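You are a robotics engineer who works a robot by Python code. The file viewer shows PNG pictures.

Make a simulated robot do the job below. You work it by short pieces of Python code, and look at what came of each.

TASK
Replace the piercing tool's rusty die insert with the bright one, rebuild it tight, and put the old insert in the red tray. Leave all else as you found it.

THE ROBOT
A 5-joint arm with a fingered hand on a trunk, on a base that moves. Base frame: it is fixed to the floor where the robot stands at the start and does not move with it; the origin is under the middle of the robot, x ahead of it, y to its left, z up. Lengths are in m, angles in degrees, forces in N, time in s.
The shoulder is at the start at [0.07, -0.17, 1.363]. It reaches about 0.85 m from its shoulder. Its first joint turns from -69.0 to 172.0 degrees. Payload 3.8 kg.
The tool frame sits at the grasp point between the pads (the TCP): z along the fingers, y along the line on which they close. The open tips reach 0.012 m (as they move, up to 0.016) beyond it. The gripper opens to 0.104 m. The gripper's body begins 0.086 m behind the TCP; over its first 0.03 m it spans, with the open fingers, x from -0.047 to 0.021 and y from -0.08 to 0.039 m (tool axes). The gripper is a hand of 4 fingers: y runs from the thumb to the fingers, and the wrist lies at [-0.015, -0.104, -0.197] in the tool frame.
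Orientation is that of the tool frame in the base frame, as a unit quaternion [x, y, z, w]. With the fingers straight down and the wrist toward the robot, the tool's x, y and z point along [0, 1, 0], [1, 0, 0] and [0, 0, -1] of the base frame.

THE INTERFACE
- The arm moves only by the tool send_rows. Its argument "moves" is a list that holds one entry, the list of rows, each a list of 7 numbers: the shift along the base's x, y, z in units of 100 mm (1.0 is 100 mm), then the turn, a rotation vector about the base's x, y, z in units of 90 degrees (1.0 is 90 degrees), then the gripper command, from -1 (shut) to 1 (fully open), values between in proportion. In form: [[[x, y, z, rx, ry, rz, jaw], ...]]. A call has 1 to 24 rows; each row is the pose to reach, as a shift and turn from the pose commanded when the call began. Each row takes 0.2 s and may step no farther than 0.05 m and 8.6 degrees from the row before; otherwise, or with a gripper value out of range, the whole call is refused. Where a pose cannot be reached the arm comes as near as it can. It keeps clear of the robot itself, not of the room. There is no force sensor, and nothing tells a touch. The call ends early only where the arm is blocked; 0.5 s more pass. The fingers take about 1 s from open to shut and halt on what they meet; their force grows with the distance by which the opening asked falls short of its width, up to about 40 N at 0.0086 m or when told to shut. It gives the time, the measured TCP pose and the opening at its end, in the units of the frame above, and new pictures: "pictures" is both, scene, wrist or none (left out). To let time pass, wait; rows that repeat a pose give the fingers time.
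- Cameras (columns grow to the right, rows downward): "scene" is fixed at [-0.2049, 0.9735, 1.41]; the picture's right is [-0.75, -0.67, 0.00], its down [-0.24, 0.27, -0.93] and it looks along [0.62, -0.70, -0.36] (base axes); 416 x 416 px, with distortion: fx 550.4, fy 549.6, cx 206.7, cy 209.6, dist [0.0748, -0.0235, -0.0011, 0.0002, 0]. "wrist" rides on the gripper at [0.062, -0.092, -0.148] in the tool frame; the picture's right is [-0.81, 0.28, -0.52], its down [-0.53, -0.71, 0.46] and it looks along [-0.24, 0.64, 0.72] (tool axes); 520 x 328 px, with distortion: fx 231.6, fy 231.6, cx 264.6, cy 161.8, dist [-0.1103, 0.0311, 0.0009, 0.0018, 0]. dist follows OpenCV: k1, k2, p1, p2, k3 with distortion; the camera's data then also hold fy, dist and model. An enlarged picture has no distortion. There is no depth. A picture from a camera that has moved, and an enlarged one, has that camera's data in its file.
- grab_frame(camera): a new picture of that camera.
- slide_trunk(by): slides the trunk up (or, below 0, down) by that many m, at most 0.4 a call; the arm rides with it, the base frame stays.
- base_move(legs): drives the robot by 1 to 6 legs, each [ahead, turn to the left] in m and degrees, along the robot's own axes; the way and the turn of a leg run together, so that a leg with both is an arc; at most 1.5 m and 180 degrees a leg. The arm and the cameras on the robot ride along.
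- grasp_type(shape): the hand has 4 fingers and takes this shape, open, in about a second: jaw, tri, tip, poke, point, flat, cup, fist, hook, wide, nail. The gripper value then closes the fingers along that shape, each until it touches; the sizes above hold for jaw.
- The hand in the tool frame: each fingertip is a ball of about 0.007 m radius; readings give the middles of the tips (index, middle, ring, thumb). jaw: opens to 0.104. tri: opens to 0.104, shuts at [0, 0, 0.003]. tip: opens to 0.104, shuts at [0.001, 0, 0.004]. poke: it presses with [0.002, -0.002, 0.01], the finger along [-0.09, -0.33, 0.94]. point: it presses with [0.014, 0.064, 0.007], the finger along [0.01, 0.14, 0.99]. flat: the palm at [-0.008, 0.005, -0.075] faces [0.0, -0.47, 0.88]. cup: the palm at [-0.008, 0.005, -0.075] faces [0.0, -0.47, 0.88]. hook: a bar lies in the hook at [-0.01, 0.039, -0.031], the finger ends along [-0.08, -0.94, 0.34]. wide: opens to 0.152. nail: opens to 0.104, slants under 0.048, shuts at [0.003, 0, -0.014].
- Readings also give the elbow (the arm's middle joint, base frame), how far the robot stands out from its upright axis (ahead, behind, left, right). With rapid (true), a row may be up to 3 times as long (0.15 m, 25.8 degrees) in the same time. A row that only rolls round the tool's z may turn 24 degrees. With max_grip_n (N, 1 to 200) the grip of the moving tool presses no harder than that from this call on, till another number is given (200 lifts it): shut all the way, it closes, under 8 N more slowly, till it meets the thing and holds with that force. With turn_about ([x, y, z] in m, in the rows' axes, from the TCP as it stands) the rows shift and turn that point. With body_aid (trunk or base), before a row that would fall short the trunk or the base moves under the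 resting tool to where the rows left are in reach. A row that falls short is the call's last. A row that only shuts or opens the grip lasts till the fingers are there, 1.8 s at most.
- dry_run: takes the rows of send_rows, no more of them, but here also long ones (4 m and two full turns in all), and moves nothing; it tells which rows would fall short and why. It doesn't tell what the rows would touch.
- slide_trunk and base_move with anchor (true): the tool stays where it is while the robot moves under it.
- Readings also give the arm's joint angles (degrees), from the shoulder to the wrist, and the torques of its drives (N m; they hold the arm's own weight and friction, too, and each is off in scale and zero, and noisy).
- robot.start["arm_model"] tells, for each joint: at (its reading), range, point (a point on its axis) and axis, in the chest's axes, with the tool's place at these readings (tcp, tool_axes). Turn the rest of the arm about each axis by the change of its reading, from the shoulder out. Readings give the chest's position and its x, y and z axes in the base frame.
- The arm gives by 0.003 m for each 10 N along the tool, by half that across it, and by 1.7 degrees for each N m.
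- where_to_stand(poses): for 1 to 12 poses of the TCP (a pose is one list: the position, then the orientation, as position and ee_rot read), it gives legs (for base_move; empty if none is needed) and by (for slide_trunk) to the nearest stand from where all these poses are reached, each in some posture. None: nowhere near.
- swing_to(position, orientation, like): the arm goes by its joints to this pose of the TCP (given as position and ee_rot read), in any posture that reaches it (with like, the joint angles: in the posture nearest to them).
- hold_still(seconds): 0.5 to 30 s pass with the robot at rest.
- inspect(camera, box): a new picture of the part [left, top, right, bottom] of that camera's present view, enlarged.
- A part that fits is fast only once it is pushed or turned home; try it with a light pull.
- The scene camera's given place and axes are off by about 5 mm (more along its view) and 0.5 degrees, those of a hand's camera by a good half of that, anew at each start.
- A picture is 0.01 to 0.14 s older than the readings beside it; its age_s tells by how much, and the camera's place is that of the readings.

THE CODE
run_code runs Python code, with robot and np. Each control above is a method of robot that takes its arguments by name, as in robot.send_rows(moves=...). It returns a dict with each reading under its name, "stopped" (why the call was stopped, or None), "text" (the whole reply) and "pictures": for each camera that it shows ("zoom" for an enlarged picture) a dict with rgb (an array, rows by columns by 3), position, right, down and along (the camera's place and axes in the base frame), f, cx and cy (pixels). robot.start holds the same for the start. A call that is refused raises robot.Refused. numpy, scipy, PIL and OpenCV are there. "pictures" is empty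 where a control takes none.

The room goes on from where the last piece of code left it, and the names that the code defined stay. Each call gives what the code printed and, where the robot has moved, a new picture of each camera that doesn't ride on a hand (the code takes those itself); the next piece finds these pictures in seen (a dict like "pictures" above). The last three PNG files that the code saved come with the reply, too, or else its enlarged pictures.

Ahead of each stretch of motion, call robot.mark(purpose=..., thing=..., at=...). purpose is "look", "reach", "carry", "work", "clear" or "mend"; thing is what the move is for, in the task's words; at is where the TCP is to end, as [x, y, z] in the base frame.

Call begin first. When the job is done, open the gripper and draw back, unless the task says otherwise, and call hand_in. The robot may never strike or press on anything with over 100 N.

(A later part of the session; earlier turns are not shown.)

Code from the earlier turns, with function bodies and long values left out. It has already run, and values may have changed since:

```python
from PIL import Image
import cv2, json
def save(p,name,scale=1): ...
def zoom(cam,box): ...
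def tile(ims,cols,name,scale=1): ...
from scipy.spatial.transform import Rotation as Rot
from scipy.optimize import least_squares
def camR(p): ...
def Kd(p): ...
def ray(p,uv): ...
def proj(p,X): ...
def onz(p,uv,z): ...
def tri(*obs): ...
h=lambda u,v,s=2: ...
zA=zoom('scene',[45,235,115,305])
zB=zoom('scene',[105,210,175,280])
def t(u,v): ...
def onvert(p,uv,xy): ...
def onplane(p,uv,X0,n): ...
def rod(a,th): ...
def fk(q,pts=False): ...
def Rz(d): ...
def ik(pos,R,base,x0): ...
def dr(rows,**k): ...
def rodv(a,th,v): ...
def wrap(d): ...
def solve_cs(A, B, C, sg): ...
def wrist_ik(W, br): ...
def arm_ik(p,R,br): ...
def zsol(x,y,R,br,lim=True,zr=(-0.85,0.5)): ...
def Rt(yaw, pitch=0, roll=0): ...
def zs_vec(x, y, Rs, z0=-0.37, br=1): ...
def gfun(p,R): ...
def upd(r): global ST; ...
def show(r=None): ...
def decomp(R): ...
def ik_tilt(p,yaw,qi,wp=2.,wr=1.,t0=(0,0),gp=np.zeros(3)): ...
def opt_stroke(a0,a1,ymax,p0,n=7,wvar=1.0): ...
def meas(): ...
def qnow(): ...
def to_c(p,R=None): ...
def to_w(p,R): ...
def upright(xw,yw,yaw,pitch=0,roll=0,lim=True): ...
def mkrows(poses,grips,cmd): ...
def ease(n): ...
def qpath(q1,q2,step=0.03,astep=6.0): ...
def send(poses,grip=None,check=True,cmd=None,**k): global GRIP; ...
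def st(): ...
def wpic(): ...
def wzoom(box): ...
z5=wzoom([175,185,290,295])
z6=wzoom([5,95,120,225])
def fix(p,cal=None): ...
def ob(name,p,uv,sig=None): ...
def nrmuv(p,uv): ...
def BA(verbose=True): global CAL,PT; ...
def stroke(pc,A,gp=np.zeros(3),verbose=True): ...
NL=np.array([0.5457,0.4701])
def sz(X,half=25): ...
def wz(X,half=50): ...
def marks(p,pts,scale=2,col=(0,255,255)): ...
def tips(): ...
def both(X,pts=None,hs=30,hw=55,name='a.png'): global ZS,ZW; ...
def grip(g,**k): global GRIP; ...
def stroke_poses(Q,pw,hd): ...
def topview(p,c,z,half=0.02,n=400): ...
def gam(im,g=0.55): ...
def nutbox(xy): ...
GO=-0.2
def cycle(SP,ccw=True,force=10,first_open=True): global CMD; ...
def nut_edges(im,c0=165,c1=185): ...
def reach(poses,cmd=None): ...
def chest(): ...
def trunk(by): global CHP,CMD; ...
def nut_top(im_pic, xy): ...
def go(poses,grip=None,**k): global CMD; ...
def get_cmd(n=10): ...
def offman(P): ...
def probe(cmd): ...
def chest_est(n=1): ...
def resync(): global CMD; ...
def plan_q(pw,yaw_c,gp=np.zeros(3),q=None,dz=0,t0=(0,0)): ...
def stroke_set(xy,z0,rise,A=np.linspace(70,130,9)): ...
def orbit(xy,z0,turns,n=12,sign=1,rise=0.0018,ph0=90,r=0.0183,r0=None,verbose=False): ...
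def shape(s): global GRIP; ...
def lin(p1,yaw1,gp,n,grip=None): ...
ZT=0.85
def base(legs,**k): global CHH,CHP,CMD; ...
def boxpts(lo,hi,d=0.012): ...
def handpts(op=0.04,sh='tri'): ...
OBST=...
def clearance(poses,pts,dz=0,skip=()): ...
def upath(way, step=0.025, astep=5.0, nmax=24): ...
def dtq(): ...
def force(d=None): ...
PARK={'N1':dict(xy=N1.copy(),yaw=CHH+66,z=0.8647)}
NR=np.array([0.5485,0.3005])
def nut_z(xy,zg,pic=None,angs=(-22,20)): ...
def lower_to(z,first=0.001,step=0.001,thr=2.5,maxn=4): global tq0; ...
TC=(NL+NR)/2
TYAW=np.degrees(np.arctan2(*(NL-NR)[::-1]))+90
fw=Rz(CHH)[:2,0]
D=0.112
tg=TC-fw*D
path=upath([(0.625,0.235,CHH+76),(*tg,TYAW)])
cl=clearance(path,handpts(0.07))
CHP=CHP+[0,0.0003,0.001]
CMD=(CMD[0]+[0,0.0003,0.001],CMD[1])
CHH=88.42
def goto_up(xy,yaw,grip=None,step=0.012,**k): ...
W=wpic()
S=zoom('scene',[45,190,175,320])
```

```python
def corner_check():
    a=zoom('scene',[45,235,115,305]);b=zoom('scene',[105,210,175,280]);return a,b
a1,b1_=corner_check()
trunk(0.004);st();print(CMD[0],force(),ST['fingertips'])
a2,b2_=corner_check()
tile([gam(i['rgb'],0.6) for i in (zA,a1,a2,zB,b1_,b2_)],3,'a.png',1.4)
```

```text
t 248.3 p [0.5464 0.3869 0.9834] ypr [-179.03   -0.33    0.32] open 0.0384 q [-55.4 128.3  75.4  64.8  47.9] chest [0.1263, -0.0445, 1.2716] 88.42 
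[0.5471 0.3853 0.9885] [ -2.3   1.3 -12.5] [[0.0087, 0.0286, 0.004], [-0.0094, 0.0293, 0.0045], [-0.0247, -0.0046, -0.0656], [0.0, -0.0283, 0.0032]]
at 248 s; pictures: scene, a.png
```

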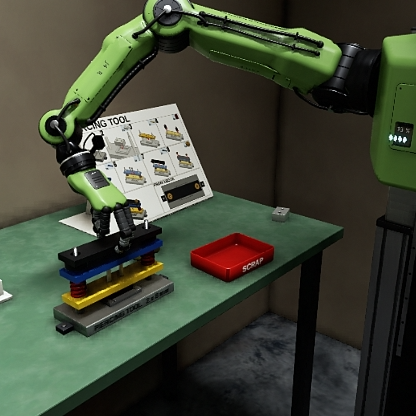

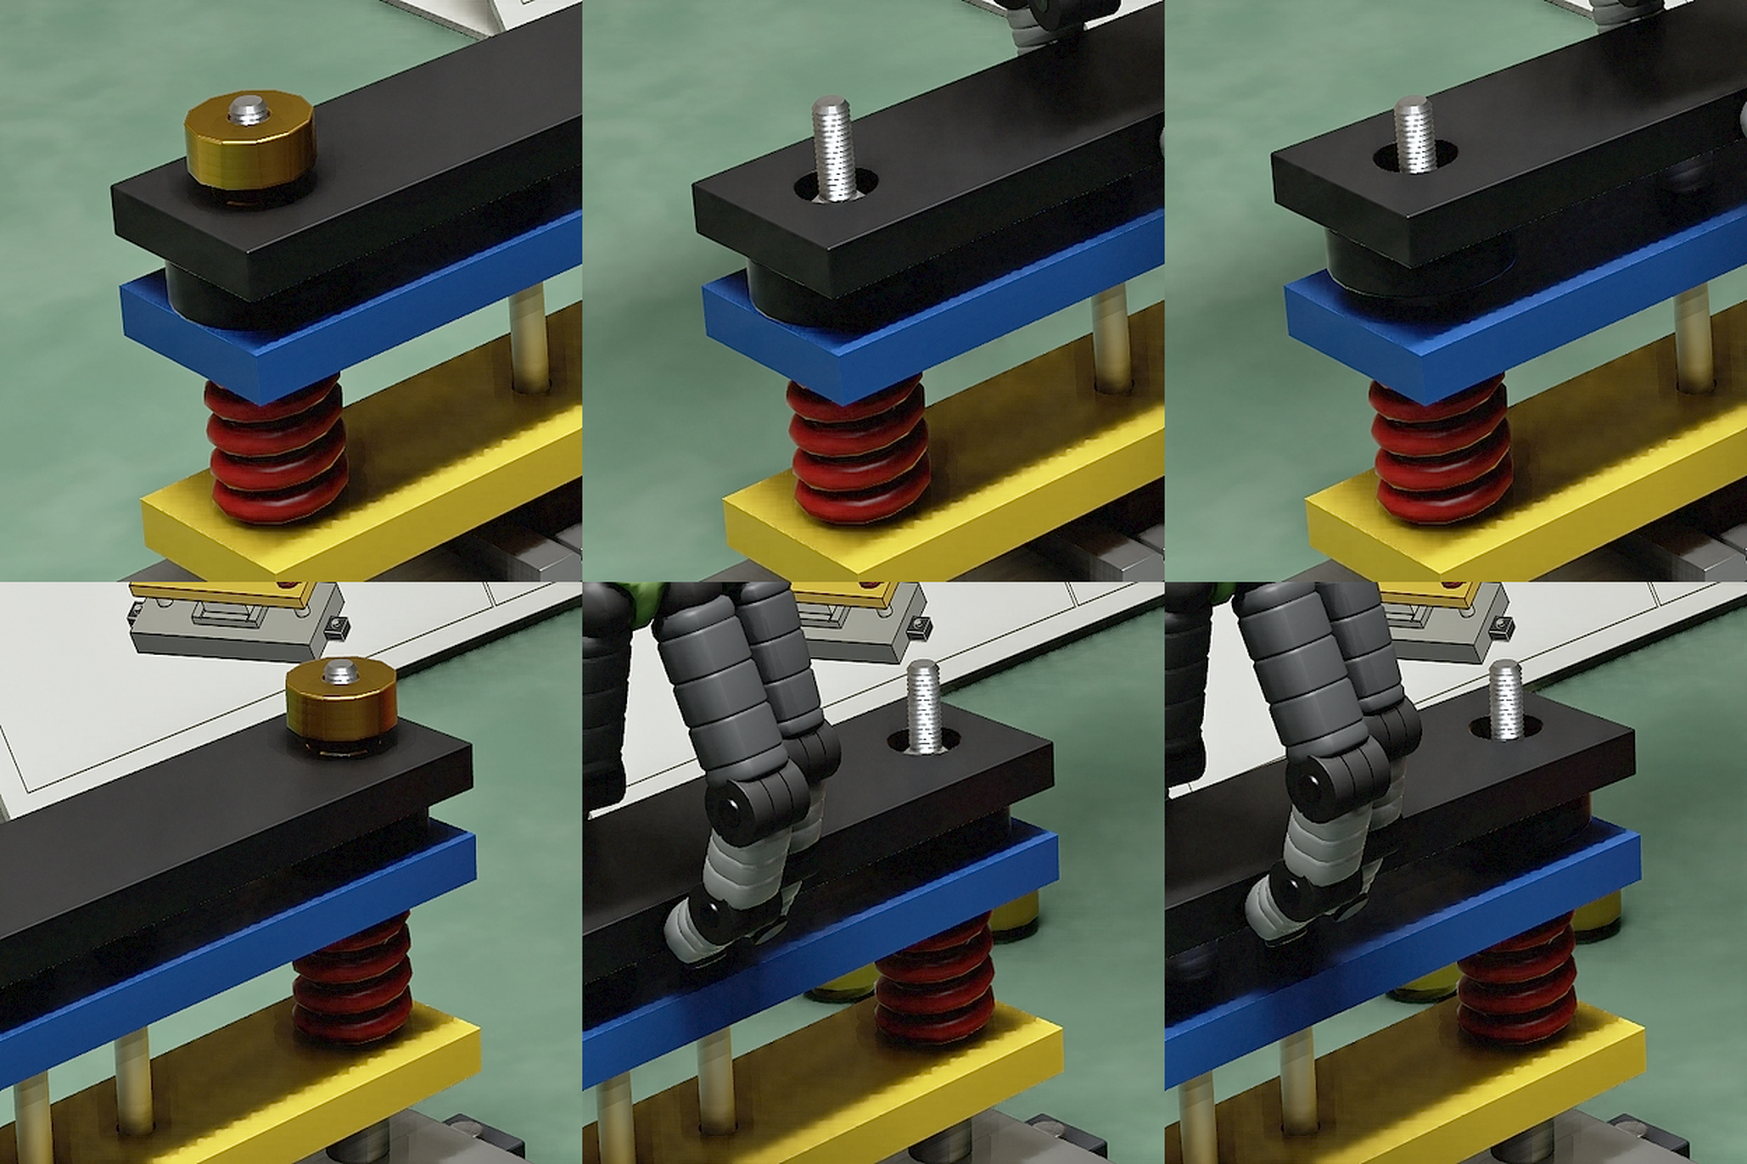

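```python
grip(-1,max_grip_n=38);print(ST['fingertips'])
trunk(0.015);st();print(CMD[0],force())
a1,b1_=corner_check()
if force()[2]>-22:
    trunk(0.04);st();print(CMD[0],force())
S=zoom('scene',[45,170,175,300]);Image.fromarray(gam(marks(S,tips(),2.5),0.7)).save('b.png')
W=wpic();G_BLACK1=W;Image.fromarray(marks(W,np.r_[tips(),[PT['studL'],PT['studR']]])).save('a.png')
```

```text
[[0.0095, 0.029, 0.0036], [-0.0094, 0.0293, 0.0045], [-0.0247, -0.0046, -0.0656], [0.0003, -0.027, 0.003]]
t 249.9 p [0.5485 0.3872 1.0016] ypr [-179.03   -0.33    0.32] open 0.0341 q [-55.2 128.3  75.4  64.9  48.1] chest [0.1272, -0.0448, 1.2883] 88.42 
[0.5471 0.3853 1.0035] [  1.    0.3 -13.5]
t 251.0 p [0.5488 0.3862 1.0396] ypr [-179.03   -0.33    0.32] open 0.0341 q [-55.3 128.3  75.4  65.   48. ] chest [0.1276, -0.0441, 1.3285] 88.42 
[0.5471 0.3853 1.0435] [  3.1  -1.2 -13.3]
at 251 s; pictures: scene, b.png, a.png
```

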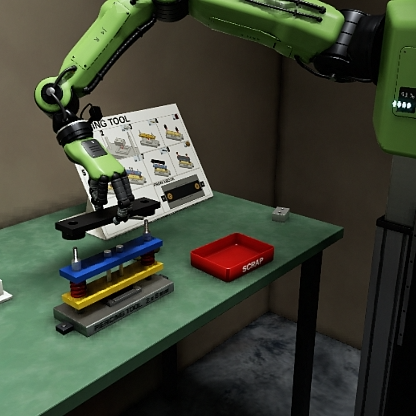

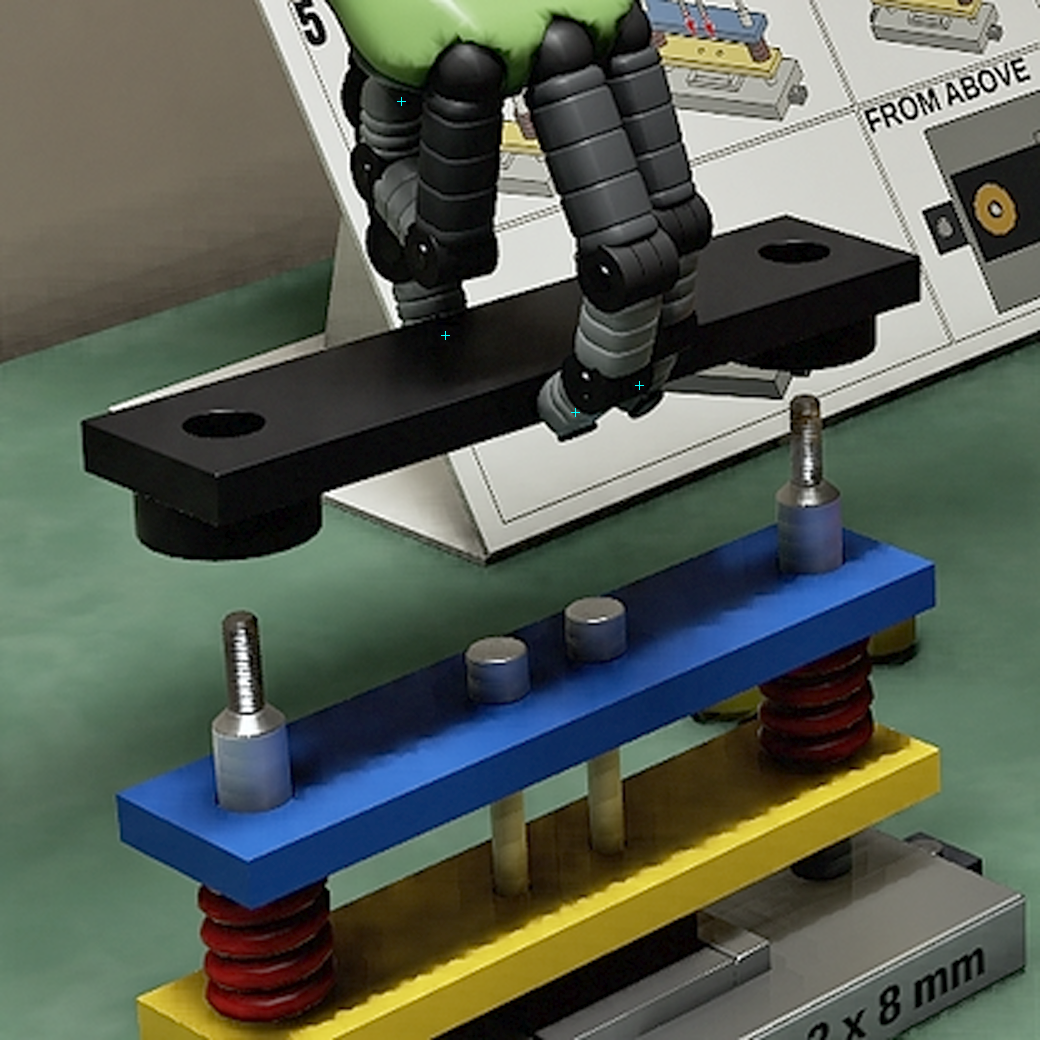

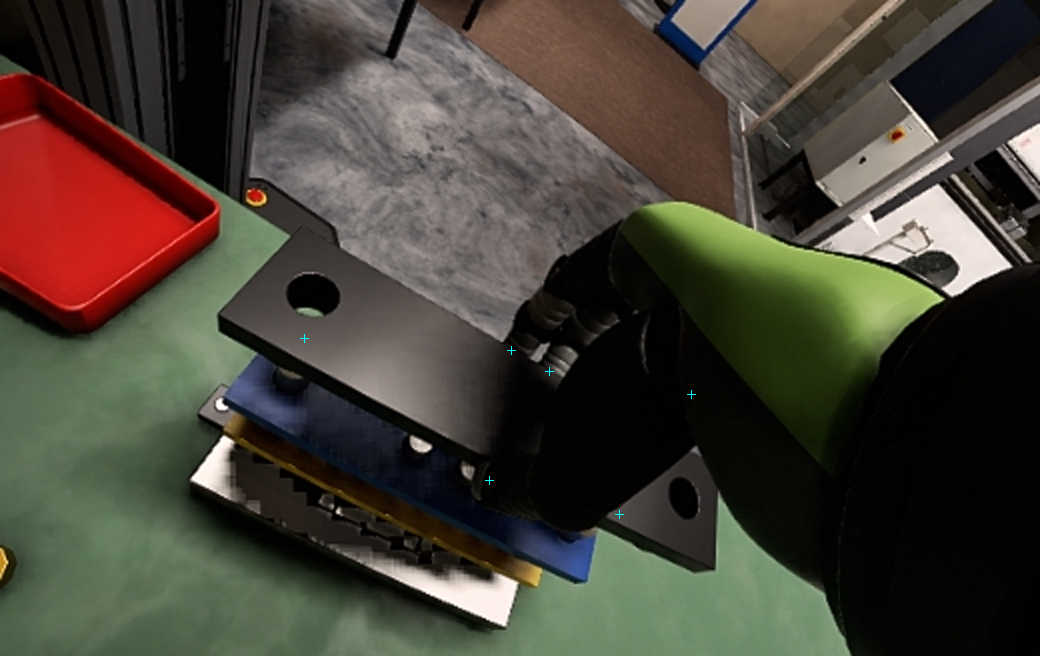

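```python
PW,PL,PTH=0.0475,0.2095,0.012
CORN={'FL':(-1,1),'BL':(1,1),'FR':(-1,-1),'BR':(1,-1)}
def pcorner(n):
    if n.startswith('hole'): return np.array([0,0.085 if n[4]=='L' else -0.085,0])
    a,b=CORN[n[:2]];return np.array([a*PW/2,b*PL/2,-PTH if n.endswith('b') else 0])
def fit_plate(obs,c0,yaw0=0.95,verbose=True,model=pcorner):
    O=[(fix(p),model(n),np.array(uv)) for p,n,uv in obs]
    def f(v):
        R=Rot.from_euler('xyz',v[3:],degrees=True).as_matrix()
        return np.concatenate([(proj(p,v[:3]+R@X)-uv)/p['f']*np.linalg.norm(v[:3]-p['position'])*1000 for p,X,uv in O])
    s=least_squares(f,np.r_[c0,0,0,yaw0],x_scale=[1e-3]*3+[1]*3)
    if verbose: print('plate top centre',s.x[:3],'rx(L up) ry(front up) yaw',s.x[3:].round(2),'res mm',np.abs(s.fun).max().round(2),np.round(np.hypot(s.fun[::2],s.fun[1::2]),1))
    return s.x
obs=[(S,n,h(u,v,2.5)) for n,(u,v) in dict(FL=(218,474),BL=(84,420),FR=(919,257),BR=(787,215),FLb=(218,528),FRb=(919,300),holeL=(224,423),holeR=(794,252)).items()]
obs+=[(W,n,h(u,v)) for n,(u,v) in dict(FR=(301,227),BR=(218,312),BL=(717,568),holeR=(313,294),holeL=(684,497)).items()]
x=fit_plate(obs,[*TC,1.04])
x=fit_plate([(zA,'FL',t(299,307)),(zA,'BL',t(135,227)),(zB,'FR',t(1280,197)),(zA,'FLb',t(299,365)),(z5,'FL',h(623,174)),(z5,'BL',h(539,412)),(z6,'FR',h(349,74)),(z6,'BR',h(94,240))],[*TC,0.982])
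fS_=fix(S)
for nm,uv,xy in [('postL shoulder top',(246,712),NL),('postL shoulder edge',(250,733),NL)]: print(nm,onvert(fS_,h(*uv,2.5),xy))
ax=np.r_[(NL-NR)/np.linalg.norm(NL-NR),0];nrm=np.array([ax[1],-ax[0],0])
for uv in [(496,650),(594,611)]: X=onplane(fS_,h(*uv,2.5),np.r_[TC,0],nrm);print('punch head top',X,(X[:2]-TC)@ax[:2])
print('head dia',np.linalg.norm(onz(fS_,h(465,652,2.5),0.968)-onz(fS_,h(528,650,2.5),0.968)),'post dia',np.linalg.norm(onz(fS_,h(213,742,2.5),0.974)-onz(fS_,h(287,738,2.5),0.974)))
```

```text
plate top centre [0.5489 0.3841 1.0434] rx(L up) ry(front up) yaw [2.71 0.21 1.53] res mm 0.81 [0.3 0.8 0.5 0.4 0.4 0.8 0.2 0.1 0.7 0.8 0.2 0.1 0.6]
plate top centre [0.5473 0.3852 0.9816] rx(L up) ry(front up) yaw [0.4  0.49 0.91] res mm 1.06 [0.4 0.6 0.2 1.2 0.4 0.7 0.2 0.1]
postL shoulder top [0.5459 0.4704 0.9792]
postL shoulder edge [0.5457 0.4701 0.974 ]
punch head top [0.5469 0.4004 0.9693] 0.01512115756104489
punch head top [0.5473 0.3705 0.9688] -0.014796038583399637
head dia 0.014561687946544596 post dia 0.016002384672302934
at 251 s; pictures: none, as the robot has not moved
```

```python
PB=np.array([0.468,0.675])
robot.mark(purpose='carry',thing='black top plate to the table left of the tool',at=[*PB,0.872])
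trunk(0.01)
base([[0.29,0]]);st()
goto_up(PB,TYAW,step=0.02);st()
W=wpic();Image.fromarray(marks(W,np.r_[tips(),[[PB[0]+a*0.024,PB[1]+b*0.105,ZT] for a in (-1,1) for b in (-1,1)]])).save('a.png')
```

```text
base [ 0.1344  0.2522 88.7   ] chest [0.1345 0.2521 1.3394] est [0.1366 0.2523 1.3368] CHP [0.1355 0.2523 1.3369] 88.59
t 254.2 p [0.5569 0.6846 1.0507] ypr [-179.03   -0.16    0.32] open 0.0341 q [-55.4 128.4  75.5  64.7  47.9] chest [0.1345, 0.2521, 1.3394] 88.59 
t 255.5 p [0.4676 0.6702 1.0494] ypr [-179.03   -0.      0.32] open 0.0338 q [-50.1 131.7  94.9  48.7  53.2] chest [0.1339, 0.2516, 1.3422] 88.59
at 256 s; pictures: scene, a.png
```

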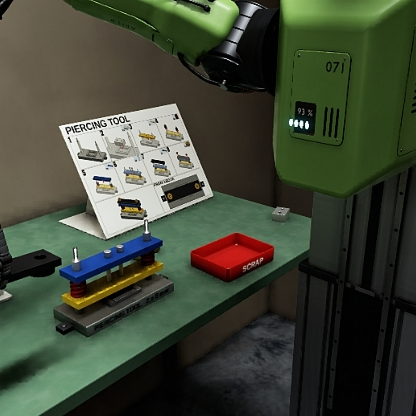

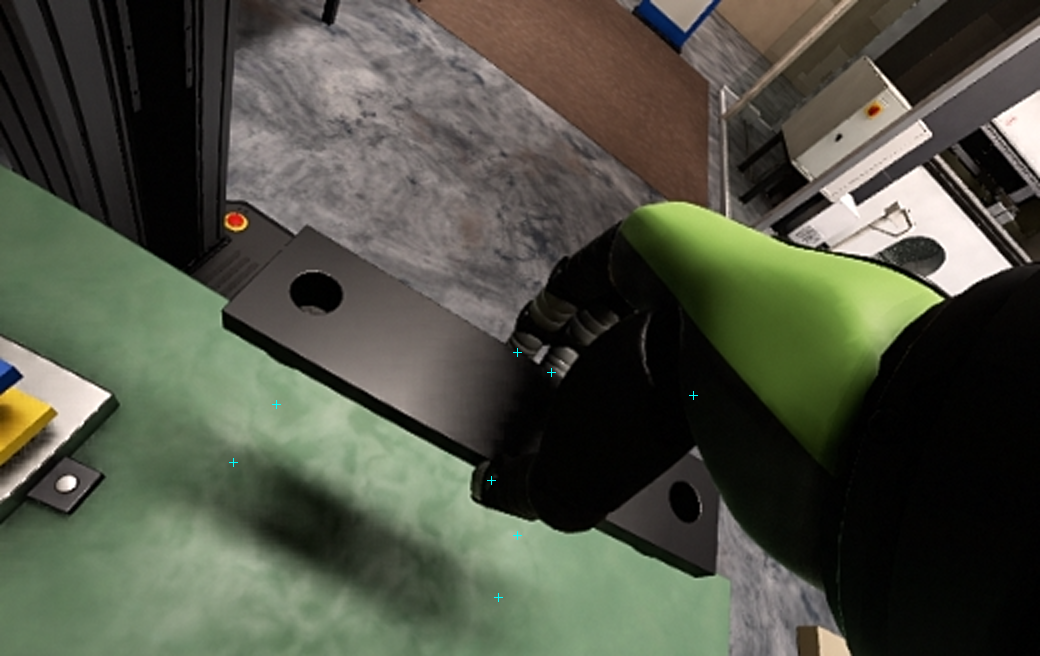

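```python
print(CMD[0]);tq0=np.array(ST['joint torques'])
trunk(0.883-CMD[0][2]);st();print(force())
trunk(-0.0115);st();print(CMD[0],force())
if force()[2]<9:
    trunk(-0.0015);st();print(CMD[0],force())
W=wpic();Image.fromarray(marks(W,np.r_[tips()])).save('a.png')
```

```text
[0.468  0.675  1.0527]
t 258.0 p [0.4689 0.6697 0.8815] ypr [-179.03   -0.41    0.24] open 0.0339 q [-50.  131.5  94.6  49.2  53.2] chest [0.1332, 0.2503, 1.172] 88.59 
[ 4.5 -2.6  3.7]
t 258.7 p [0.4686 0.6694 0.8709] ypr [-179.03   -0.41    0.24] open 0.0339 q [-49.8 131.7  94.7  49.3  53.5] chest [0.1339, 0.25, 1.1601] 88.59 
[0.468  0.675  0.8715] [ 4.6 -3.2  7. ]
t 259.3 p [0.4684 0.6697 0.8705] ypr [-179.03   -0.08    0.4 ] open 0.0339 q [-49.6 131.8  94.5  49.6  53.7] chest [0.1343, 0.249, 1.1567] 88.59 
[0.468 0.675 0.87 ] [ 5.4 -5.6 12.3]
at 259 s; pictures: scene, a.png
```

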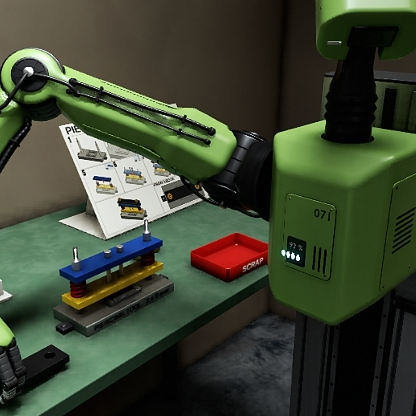

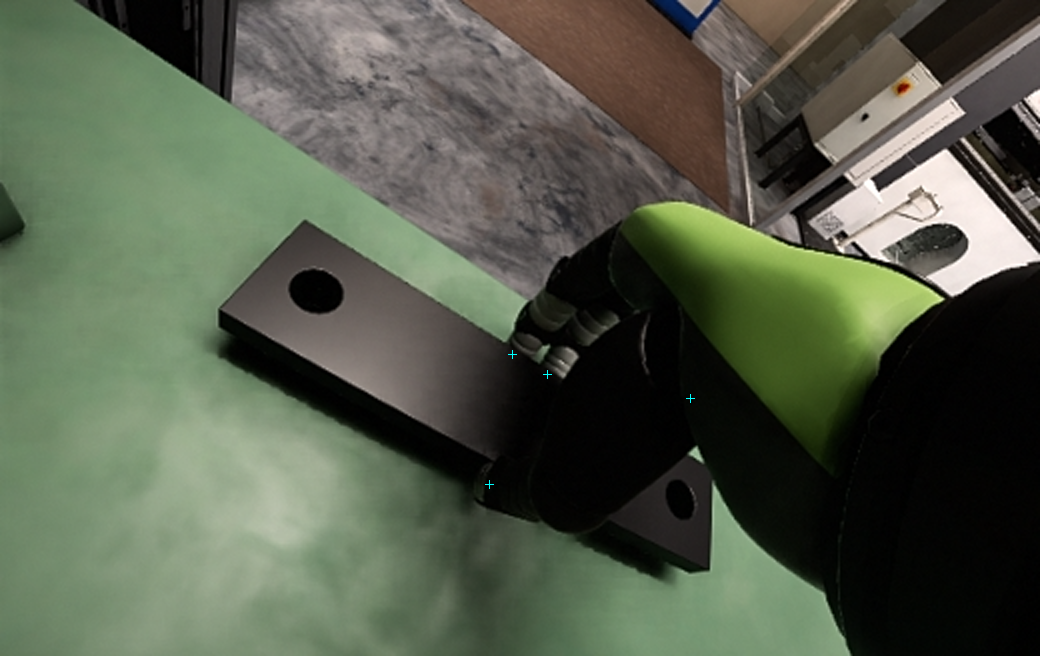

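```python
robot.mark(purpose='clear',thing='black top plate',at=[*PB,1.04])
grip(0.35);st();W=wpic();PARK['black']=dict(img=W,meas=meas());Image.fromarray(marks(W,tips())).save('a.png')
robot.mark(purpose='reach',thing='blue punch plate',at=[*TC,0.956])
trunk(0.17);st()
CHP=np.array([0.1348,0.2508,CHP[2]+0.001]);resync()
D=0.298;fw=Rz(CHH)[:2,0]
goto_up(TC+fw*D,TYAW,step=0.03);st()
if CMD[0][2]>1.025:
    base([[-D,0]]);st();resync()
OBST['stack']=([0.520,0.279,0.85],[0.573,0.491,0.97]);OBST['black']=([0.44,0.56,0.85],[0.495,0.78,0.875])
```

```text
t 260.6 p [0.4674 0.6689 0.8675] ypr [-179.03   -0.16    0.16] open 0.0718 q [-49.9 131.7  94.6  49.1  53.3] chest [0.1342, 0.2494, 1.1571] 88.59 
t 263.2 p [0.4672 0.6702 1.0376] ypr [-179.03   -0.25    0.24] open 0.0729 q [-49.8 131.7  94.7  49.2  53.4] chest [0.1336, 0.2504, 1.3263] 88.59 
resync: dp [ 0.0005 -0.0042 -0.0033] drot [-0.29  0.14  0.14] off [ 0.0003 -0.0003] chest est-CHP [-0.0013 -0.0006  0.0009] [-0.0012 -0.0004  0.0011]
t 264.2 p [0.5541 0.6823 1.0394] ypr [-179.03    0.     -0.16] open 0.0728 q [-55.3 128.3  75.7  64.2  47.8] chest [0.1338, 0.2502, 1.3263] 88.59 
base [ 0.1312 -0.0559 89.2   ] chest [ 0.1262 -0.0582  1.326 ] est [ 0.1276 -0.0578  1.327 ] CHP [ 0.1287 -0.0572  1.3252] 89.11
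t 266.6 p [0.5438 0.3791 1.04  ] ypr [-178.87    0.16   -0.16] open 0.0728 q [-55.2 128.2  75.9  63.9  48.2] chest [0.1262, -0.0582, 1.326] 89.11 
resync: dp [0.0005 0.0005 0.0003] drot [ 0.07 -0.1  -0.4 ] off [ 0.0007 -0.0003] chest est-CHP [-0.001  -0.0005  0.0018] [-0.0025 -0.001   0.0008]
at 267 s; pictures: scene, a.png
```

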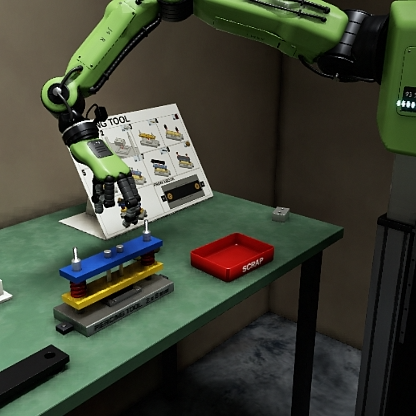

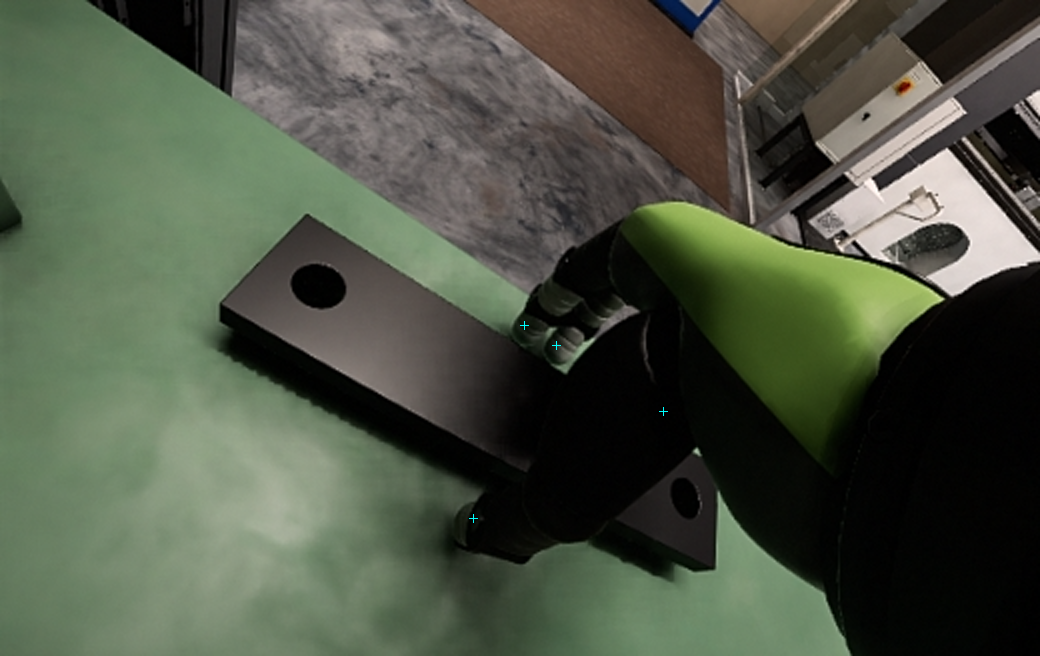

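```python
def headings():
    q=qnow();Rm=meas()[1];M=Rm@fk(q)[1].T
    return np.array([np.degrees(np.arctan2(M[1,0],M[0,0])),np.degrees(np.arctan2(ST['chest axes'][0][1],ST['chest axes'][0][0])),ST['robot x, y, heading'][2]])
def locate():
    global CHP,CHH
    H=headings();CHH=float(H@[0.5,0.3,0.2]);e=chest_est();c=np.array(ST['chest position'])
    CHP=np.r_[0.7*e[:2]+0.3*(c[:2]+[0.0005,0]),CHP[2]];print('headings',H.round(2),'est',e,'chest',c,'CHP',CHP)
def base(legs,loaded=False,**k):
    global CHP,CHH,CMD
    pc,Rc=to_c(*CMD)
    r=upd(robot.base_move(legs=legs,**k))
    if r['stopped']: print('!!',r['text'])
    locate();CMD=to_w(pc,Rc)
    if not loaded: resync()
    return r
CHP[2]=1.3262;locate();resync()
shape('jaw')
TA=ax[:2]   # along the tool, towards the left post
goto_up(TC-TA*0.005,TYAW,grip=0.35);st()
W=wpic();Image.fromarray(marks(W,[PT['studL'],PT['studR']])).save('a.png')
z_=wz(PT['studR'],30);Image.fromarray(marks(z_,[PT['studR']])).save('b.png')
```

```text
headings [89.18 89.11 89.2 ] est [ 0.128  -0.0581  1.327 ] chest [ 0.1262 -0.0582  1.326 ] CHP [ 0.1276 -0.0582  1.3262]
resync: dp [-0.0014 -0.0006  0.001 ] drot [-0.   -0.    0.05] off [ 0.0007 -0.0003] chest est-CHP [0.0004 0.     0.0008] [-0.0014 -0.     -0.0002]
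t 268.2 p [0.5473 0.3829 1.0438] ypr [-178.87   -0.08   -0.08] open 0.0773 q [-55.1 128.2  74.7  65.3  48.3] chest [0.1265, -0.0561, 1.3262] 89.16
at 268 s; pictures: scene, a.png, b.png
```

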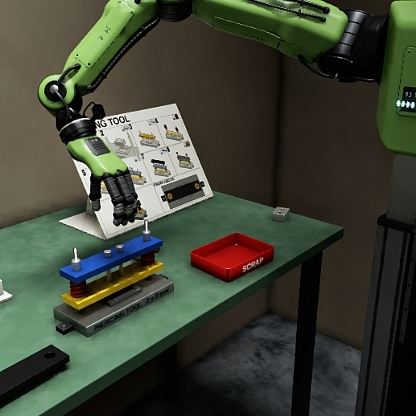

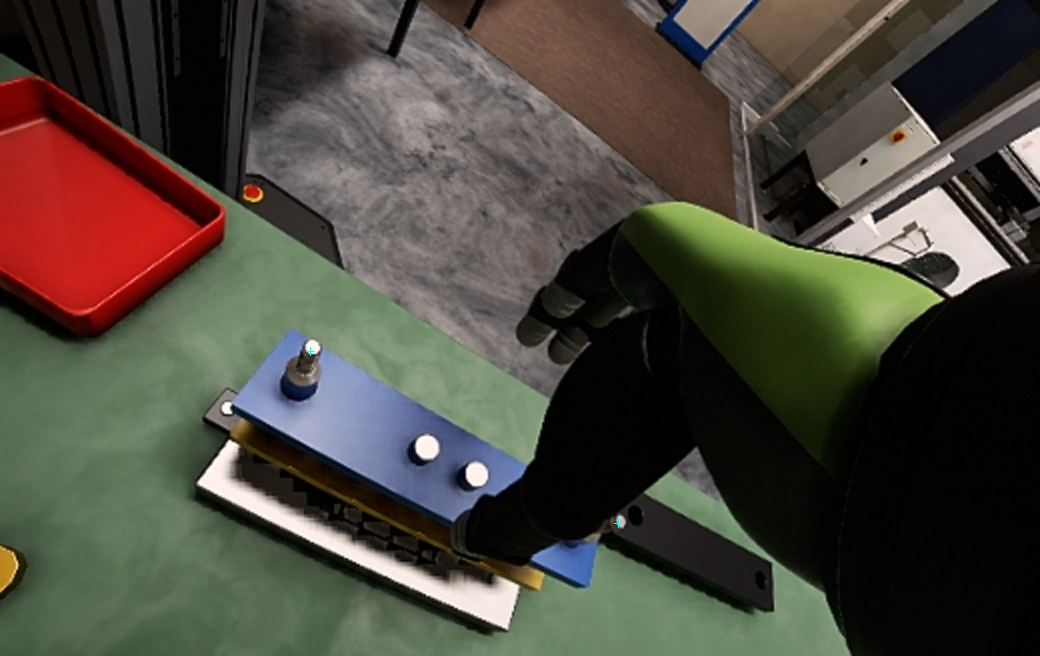

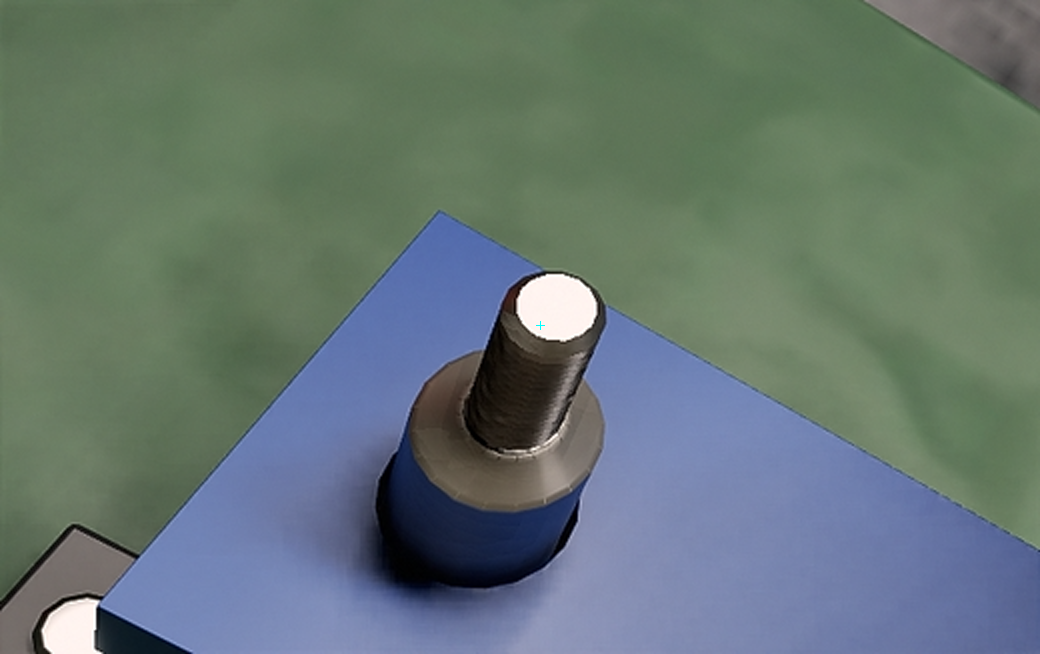

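```python
def blob(p,X,rad,thr=0.85):
    f=fix(p);uv=proj(f,X);s=f['f']*rad/np.linalg.norm(np.array(X)-f['position'])
    g=p['rgb'].astype(float).min(2);H,Wd=g.shape;V,U=np.mgrid[:H,:Wd]
    m=(np.hypot(U-uv[0],V-uv[1])<s);mx=np.percentile(g[m],97);b=((g>mx*thr)&m).astype(np.uint8)
    b=cv2.morphologyEx(b,cv2.MORPH_OPEN,np.ones((5,5),np.uint8))
    n,lab,stt,cen=cv2.connectedComponentsWithStats(b)
    if n<2: return None
    k=1+np.argmax(stt[1:,4]);return cen[k],stt[k,4]**.5*2/np.pi**.5/f['f']*np.linalg.norm(np.array(X)-f['position'])
STUD={'L':np.array([*NL,1.0019]),'R':np.array([*NR,1.0014])}
def stud_fix(names='RL',show=None):
    out={}
    for n in names:
        p=wz(STUD[n],30);b=blob(p,STUD[n],0.007)
        if b is None: print(n,'none');continue
        X=onz(fix(p),b[0],STUD[n][2]);out[n]=(STUD[n]-X)[:2];print('stud',n,'dia',round(b[1],4),'true hand - read hand',out[n],'-> TCP',np.array(ST['position'])[:2]+out[n],'cmd',CMD[0][:2])
    return out
o=stud_fix()
def nudge(d,yaw=None,grip=None):
    return goto_up(CMD[0][:2]+np.array(d),decomp(CMD[1])[0] if yaw is None else yaw,grip=grip)
act=np.array(ST['position'])[:2]+o['R'];err=(TC-TA*0.005)-act;print(err)
```

```text
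stud R dia 0.0066 true hand - read hand [0.0021 0.0002] -> TCP [0.5494 0.3831] cmd [0.5472 0.3803]
stud L dia 0.0059 true hand - read hand [ 0.0018 -0.0017] -> TCP [0.5491 0.3812] cmd [0.5472 0.3803]
[-0.0023 -0.0028]
at 268 s; pictures: 647_zoom.png, 649_zoom.png
```

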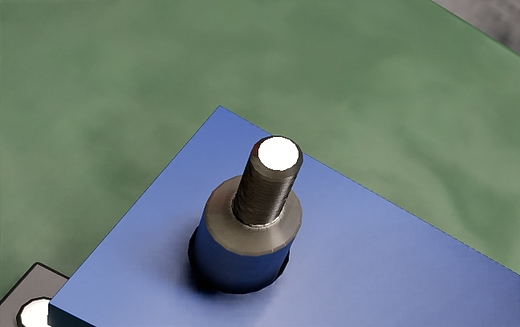

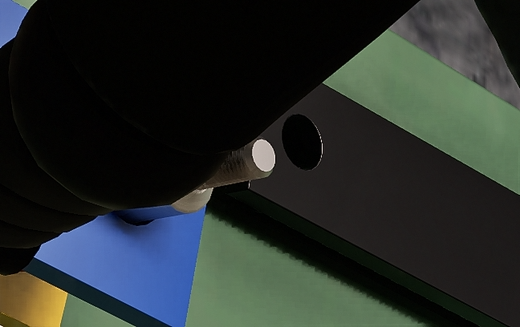

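```python
def shift_frame(d):
    global CHP,CMD
    d=np.r_[d,0][:3];CHP=CHP+d;CMD=(CMD[0]+d,CMD[1])
shift_frame([0.0015,0.002])
goto_up(TC-TA*0.005,TYAW);
trunk(0.9585-0.0048+0.004-CMD[0][2]);st();print(ST['fingertips'],tips()[:,2])
robot.mark(purpose='carry',thing='blue punch plate with its punches off the posts',at=[*TC,1.08])
grip(-1,max_grip_n=28);st();print(ST['fingertips']);tq0=np.array(ST['joint torques'])
G_BLUE0=wpic()
trunk(0.010);st();print(CMD[0],force(),ST['fingertips'])
W=wpic();Image.fromarray(marks(W,np.r_[tips(),[PT['studL'],PT['studR']]])).save('a.png')
S=zoom('scene',[45,190,175,320]);Image.fromarray(gam(marks(S,tips(),2.5),0.7)).save('b.png')
```

```text
t 270.6 p [0.5465 0.3795 0.959 ] ypr [-178.87    0.16   -0.16] open 0.0727 q [-55.3 128.1  75.3  64.4  48.1] chest [0.1274, -0.056, 1.2448] 89.16 
[[0.006, 0.0423, 0.0044], [-0.011, 0.0417, 0.0042], [-0.0268, 0.0423, -0.0001], [0.0004, -0.0433, 0.003]] [0.9545 0.9547 0.9591 0.9561]
t 272.2 p [0.5459 0.3807 0.9575] ypr [-178.87    0.16   -0.16] open 0.0431 q [-55.3 128.1  75.4  64.4  48.1] chest [0.1275, -0.0557, 1.2447] 89.16 
[[0.0051, 0.0281, 0.0035], [-0.0109, 0.0289, 0.0036], [-0.0271, 0.0295, -0.0002], [-0.0003, -0.0308, 0.0029]]
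t 272.9 p [0.5479 0.3794 0.9648] ypr [-178.7     0.08    0.08] open 0.0369 q [-55.8 128.   75.4  64.1  47.7] chest [0.1275, -0.054, 1.2557] 89.16 
[0.5472 0.3803 0.9677] [ -2.1   3.6 -11. ] [[0.0053, 0.0276, 0.0043], [-0.0104, 0.028, 0.0035], [-0.028, 0.0281, -0.0003], [0.0006, -0.0295, 0.0033]]
at 273 s; pictures: scene, a.png, b.png
```

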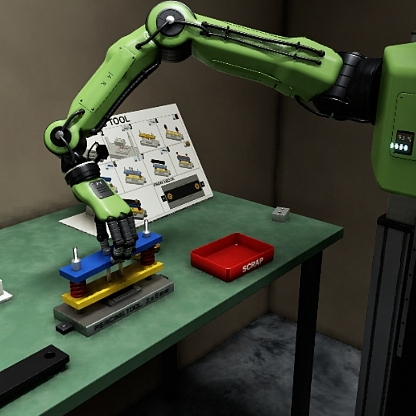

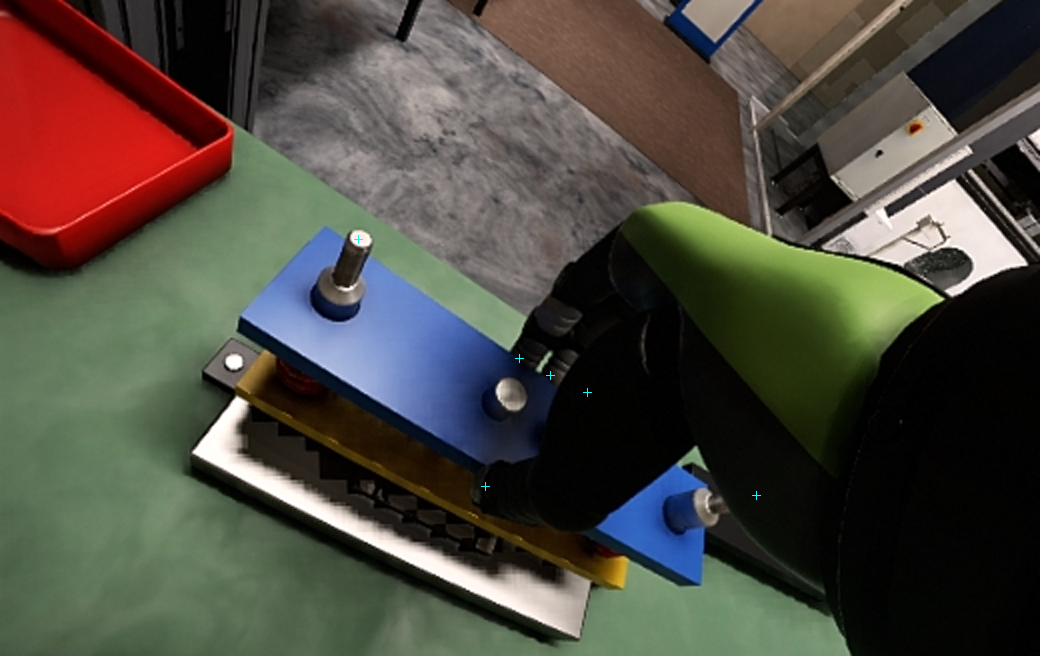

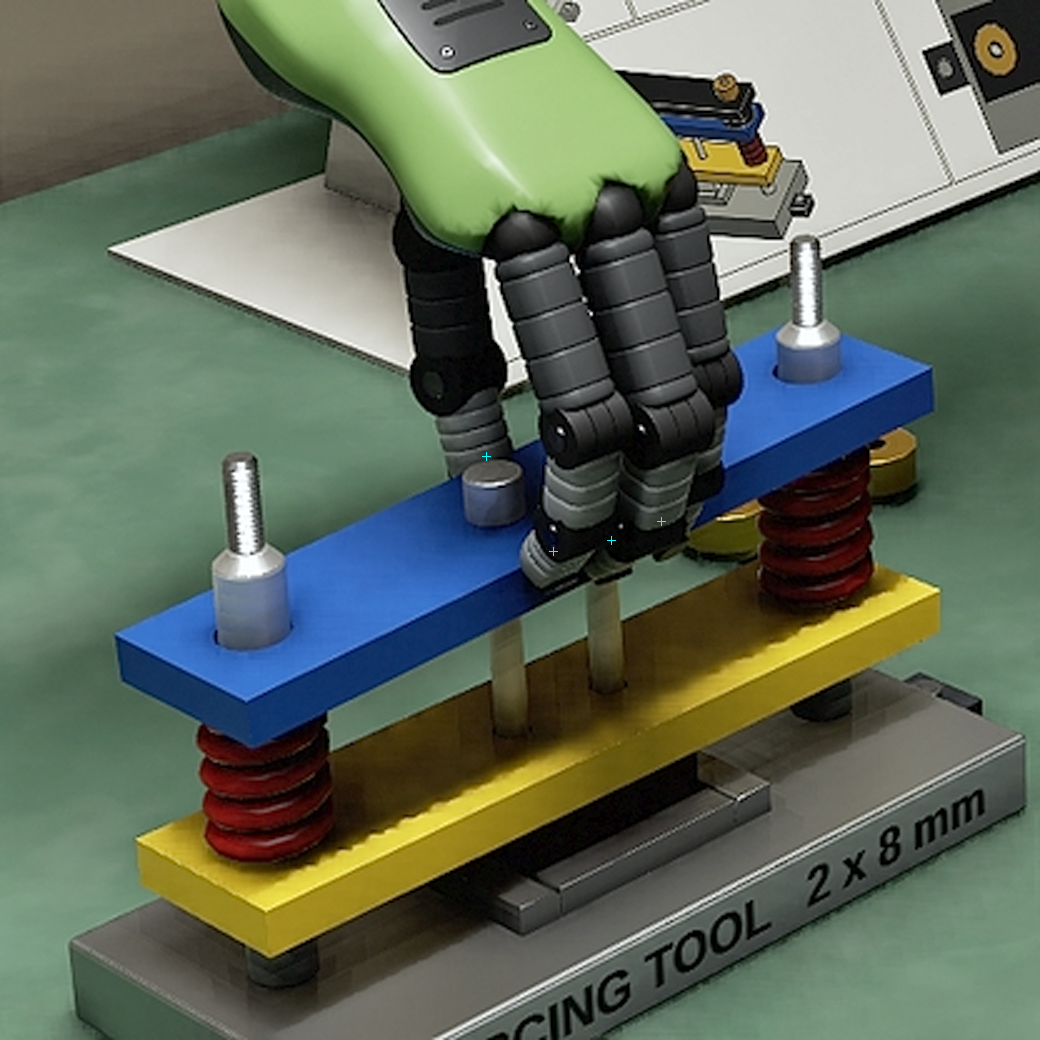

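```python
robot.mark(purpose='mend',thing='regrip blue punch plate at its balance point',at=[*TC,0.958])
trunk(-0.010);grip(0.1);st()
goto_up(TC-TA*0.0008,TYAW);trunk(0.9585-0.0058+0.004-CMD[0][2]);st()
robot.mark(purpose='carry',thing='blue punch plate with its punches off the posts',at=[*TC,1.08])
grip(-1,max_grip_n=34);st();print(ST['fingertips']);tq0=np.array(ST['joint torques'])
G_BLUE0=wpic()
trunk(0.014);st();print(CMD[0],force(),ST['fingertips'])
W=wpic();Image.fromarray(marks(W,np.r_[tips(),[PT['studL'],PT['studR']]])).save('a.png')
S=zoom('scene',[45,190,175,320]);Image.fromarray(gam(marks(S,tips(),2.5),0.7)).save('b.png')
```

```text
t 275.4 p [0.5467 0.3805 0.9583] ypr [-179.03    0.08   -0.08] open 0.0585 q [-55.3 128.1  75.4  64.3  48. ] chest [0.1263, -0.0559, 1.2447] 89.16 
t 276.7 p [0.5475 0.3845 0.9564] ypr [-178.87    0.08   -0.08] open 0.0584 q [-54.8 128.5  74.7  65.4  48.7] chest [0.1272, -0.0562, 1.2357] 89.16 
t 278.2 p [0.5476 0.3837 0.957 ] ypr [-178.7     0.16    0.  ] open 0.0361 q [-54.9 128.6  74.6  65.4  48.4] chest [0.127, -0.0561, 1.2357] 89.16 
[[0.0059, 0.0278, 0.0043], [-0.0109, 0.028, 0.0043], [-0.0268, 0.0287, 0.0009], [0.0005, -0.0283, 0.0034]]
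t 279.1 p [0.5461 0.384  0.97  ] ypr [-178.54   -0.17    0.32] open 0.035 q [-54.9 128.5  74.6  65.9  48.5] chest [0.1271, -0.0548, 1.2485] 89.16 
[0.5471 0.3845 0.9707] [ -1.6  -0.  -13.1] [[0.0059, 0.0278, 0.0043], [-0.0109, 0.028, 0.0043], [-0.0286, 0.0284, -0.0002], [0.0005, -0.0283, 0.0034]]
at 279 s; pictures: scene, a.png, b.png
```

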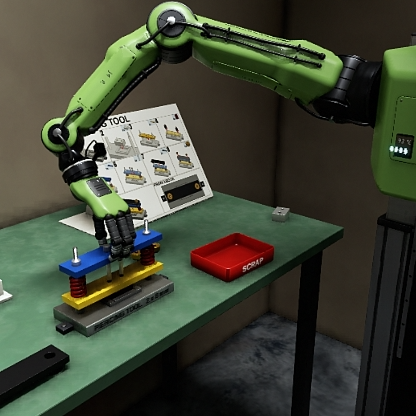

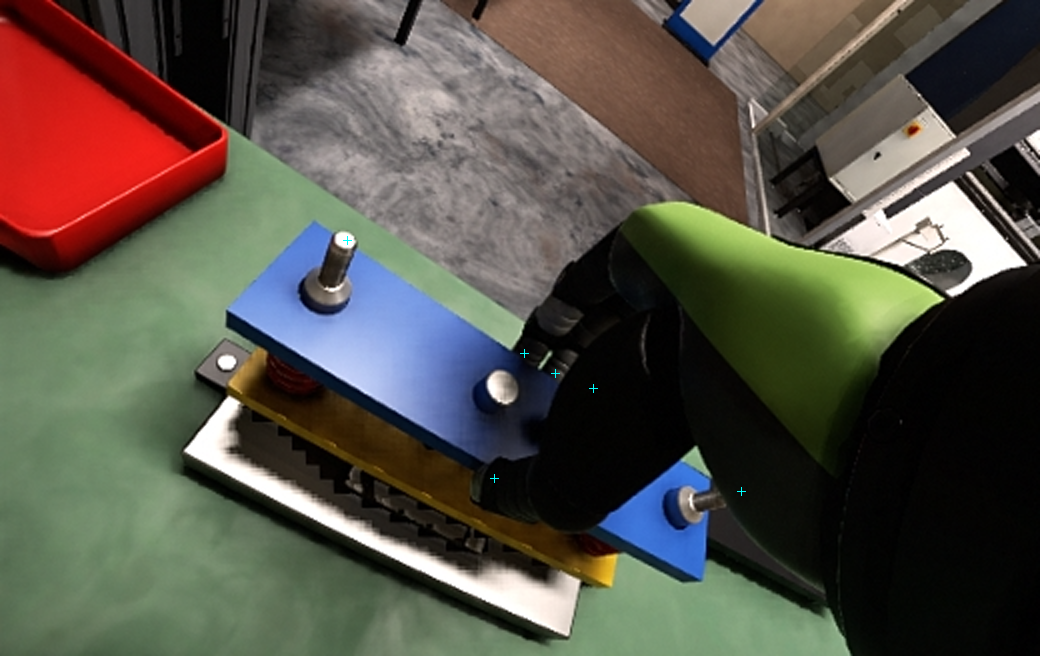

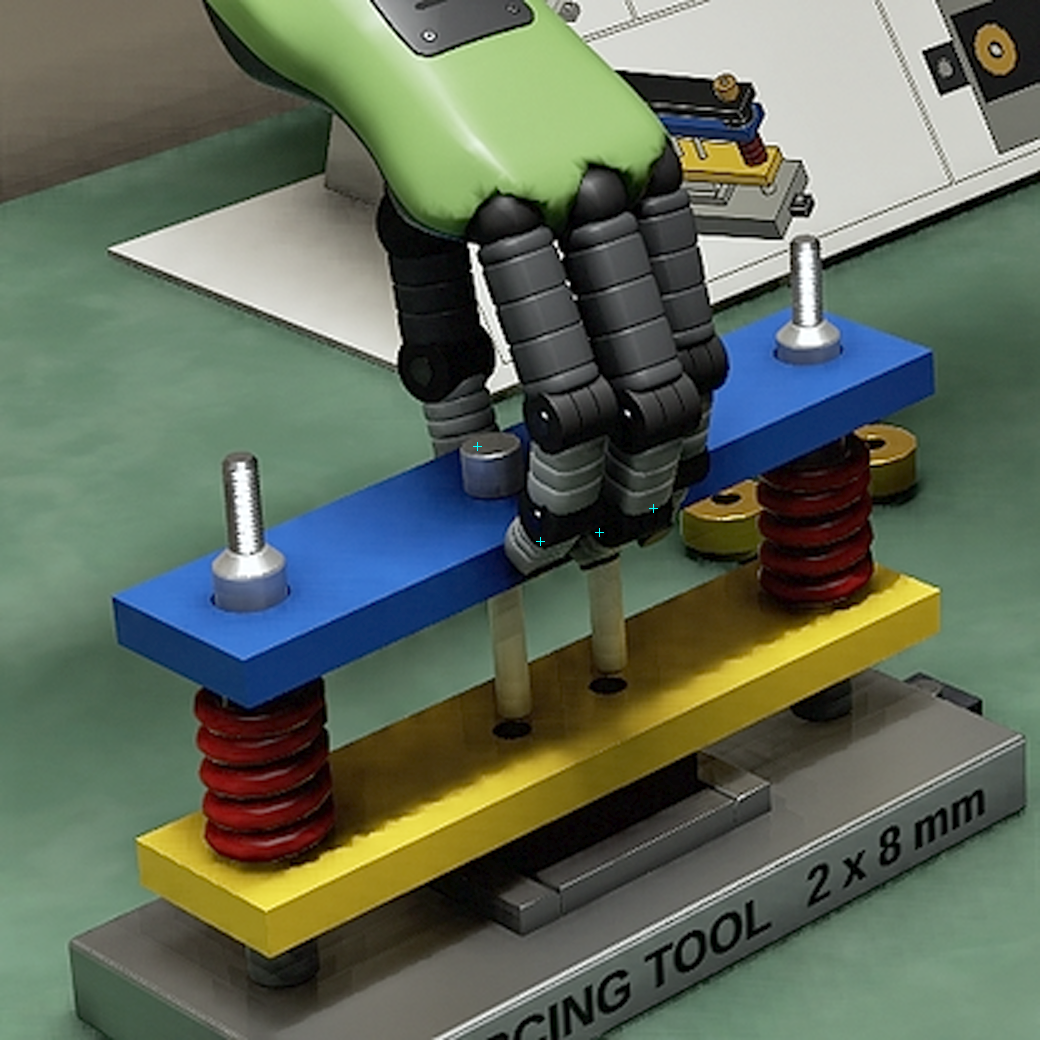

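```python
trunk(0.058);st();print(force())
S=zoom('scene',[40,175,180,315]);Image.fromarray(gam(marks(S,tips(),2.5),0.7)).save('b.png')
W=wpic();G_BLUE1=W;Image.fromarray(marks(W,np.r_[tips(),[PT['studL'],PT['studR']]])).save('a.png')
PBL=np.array([0.672,0.372])
path=upath([(*PBL,TYAW)],step=0.015);print([np.round(a[0],3) for a in path],reach(path),upright(*PBL,TYAW)[2])
```

```text
t 280.4 p [0.5491 0.3835 1.0297] ypr [-178.87    0.      0.  ] open 0.0344 q [-55.  128.3  74.9  65.   48.3] chest [0.1291, -0.0544, 1.3109] 89.16 
[  1.5   2.5 -12.7]
[array([0.556, 0.384, 1.029]), array([0.569, 0.382, 1.03 ]), array([0.583, 0.381, 1.033]), array([0.599, 0.379, 1.039]), array([0.614, 0.378, 1.047]), array([0.629, 0.376, 1.059]), array([0.642, 0.375, 1.072]), array([0.652, 0.374, 1.087]), array([0.66 , 0.373, 1.101]), array([0.666, 0.373, 1.115]), array([0.67 , 0.372, 1.127]), array([0.672, 0.372, 1.136])] every row is in reach [-58.3626 125.8523  37.8659 100.0673  44.9342]
at 281 s; pictures: scene, b.png, a.png
```

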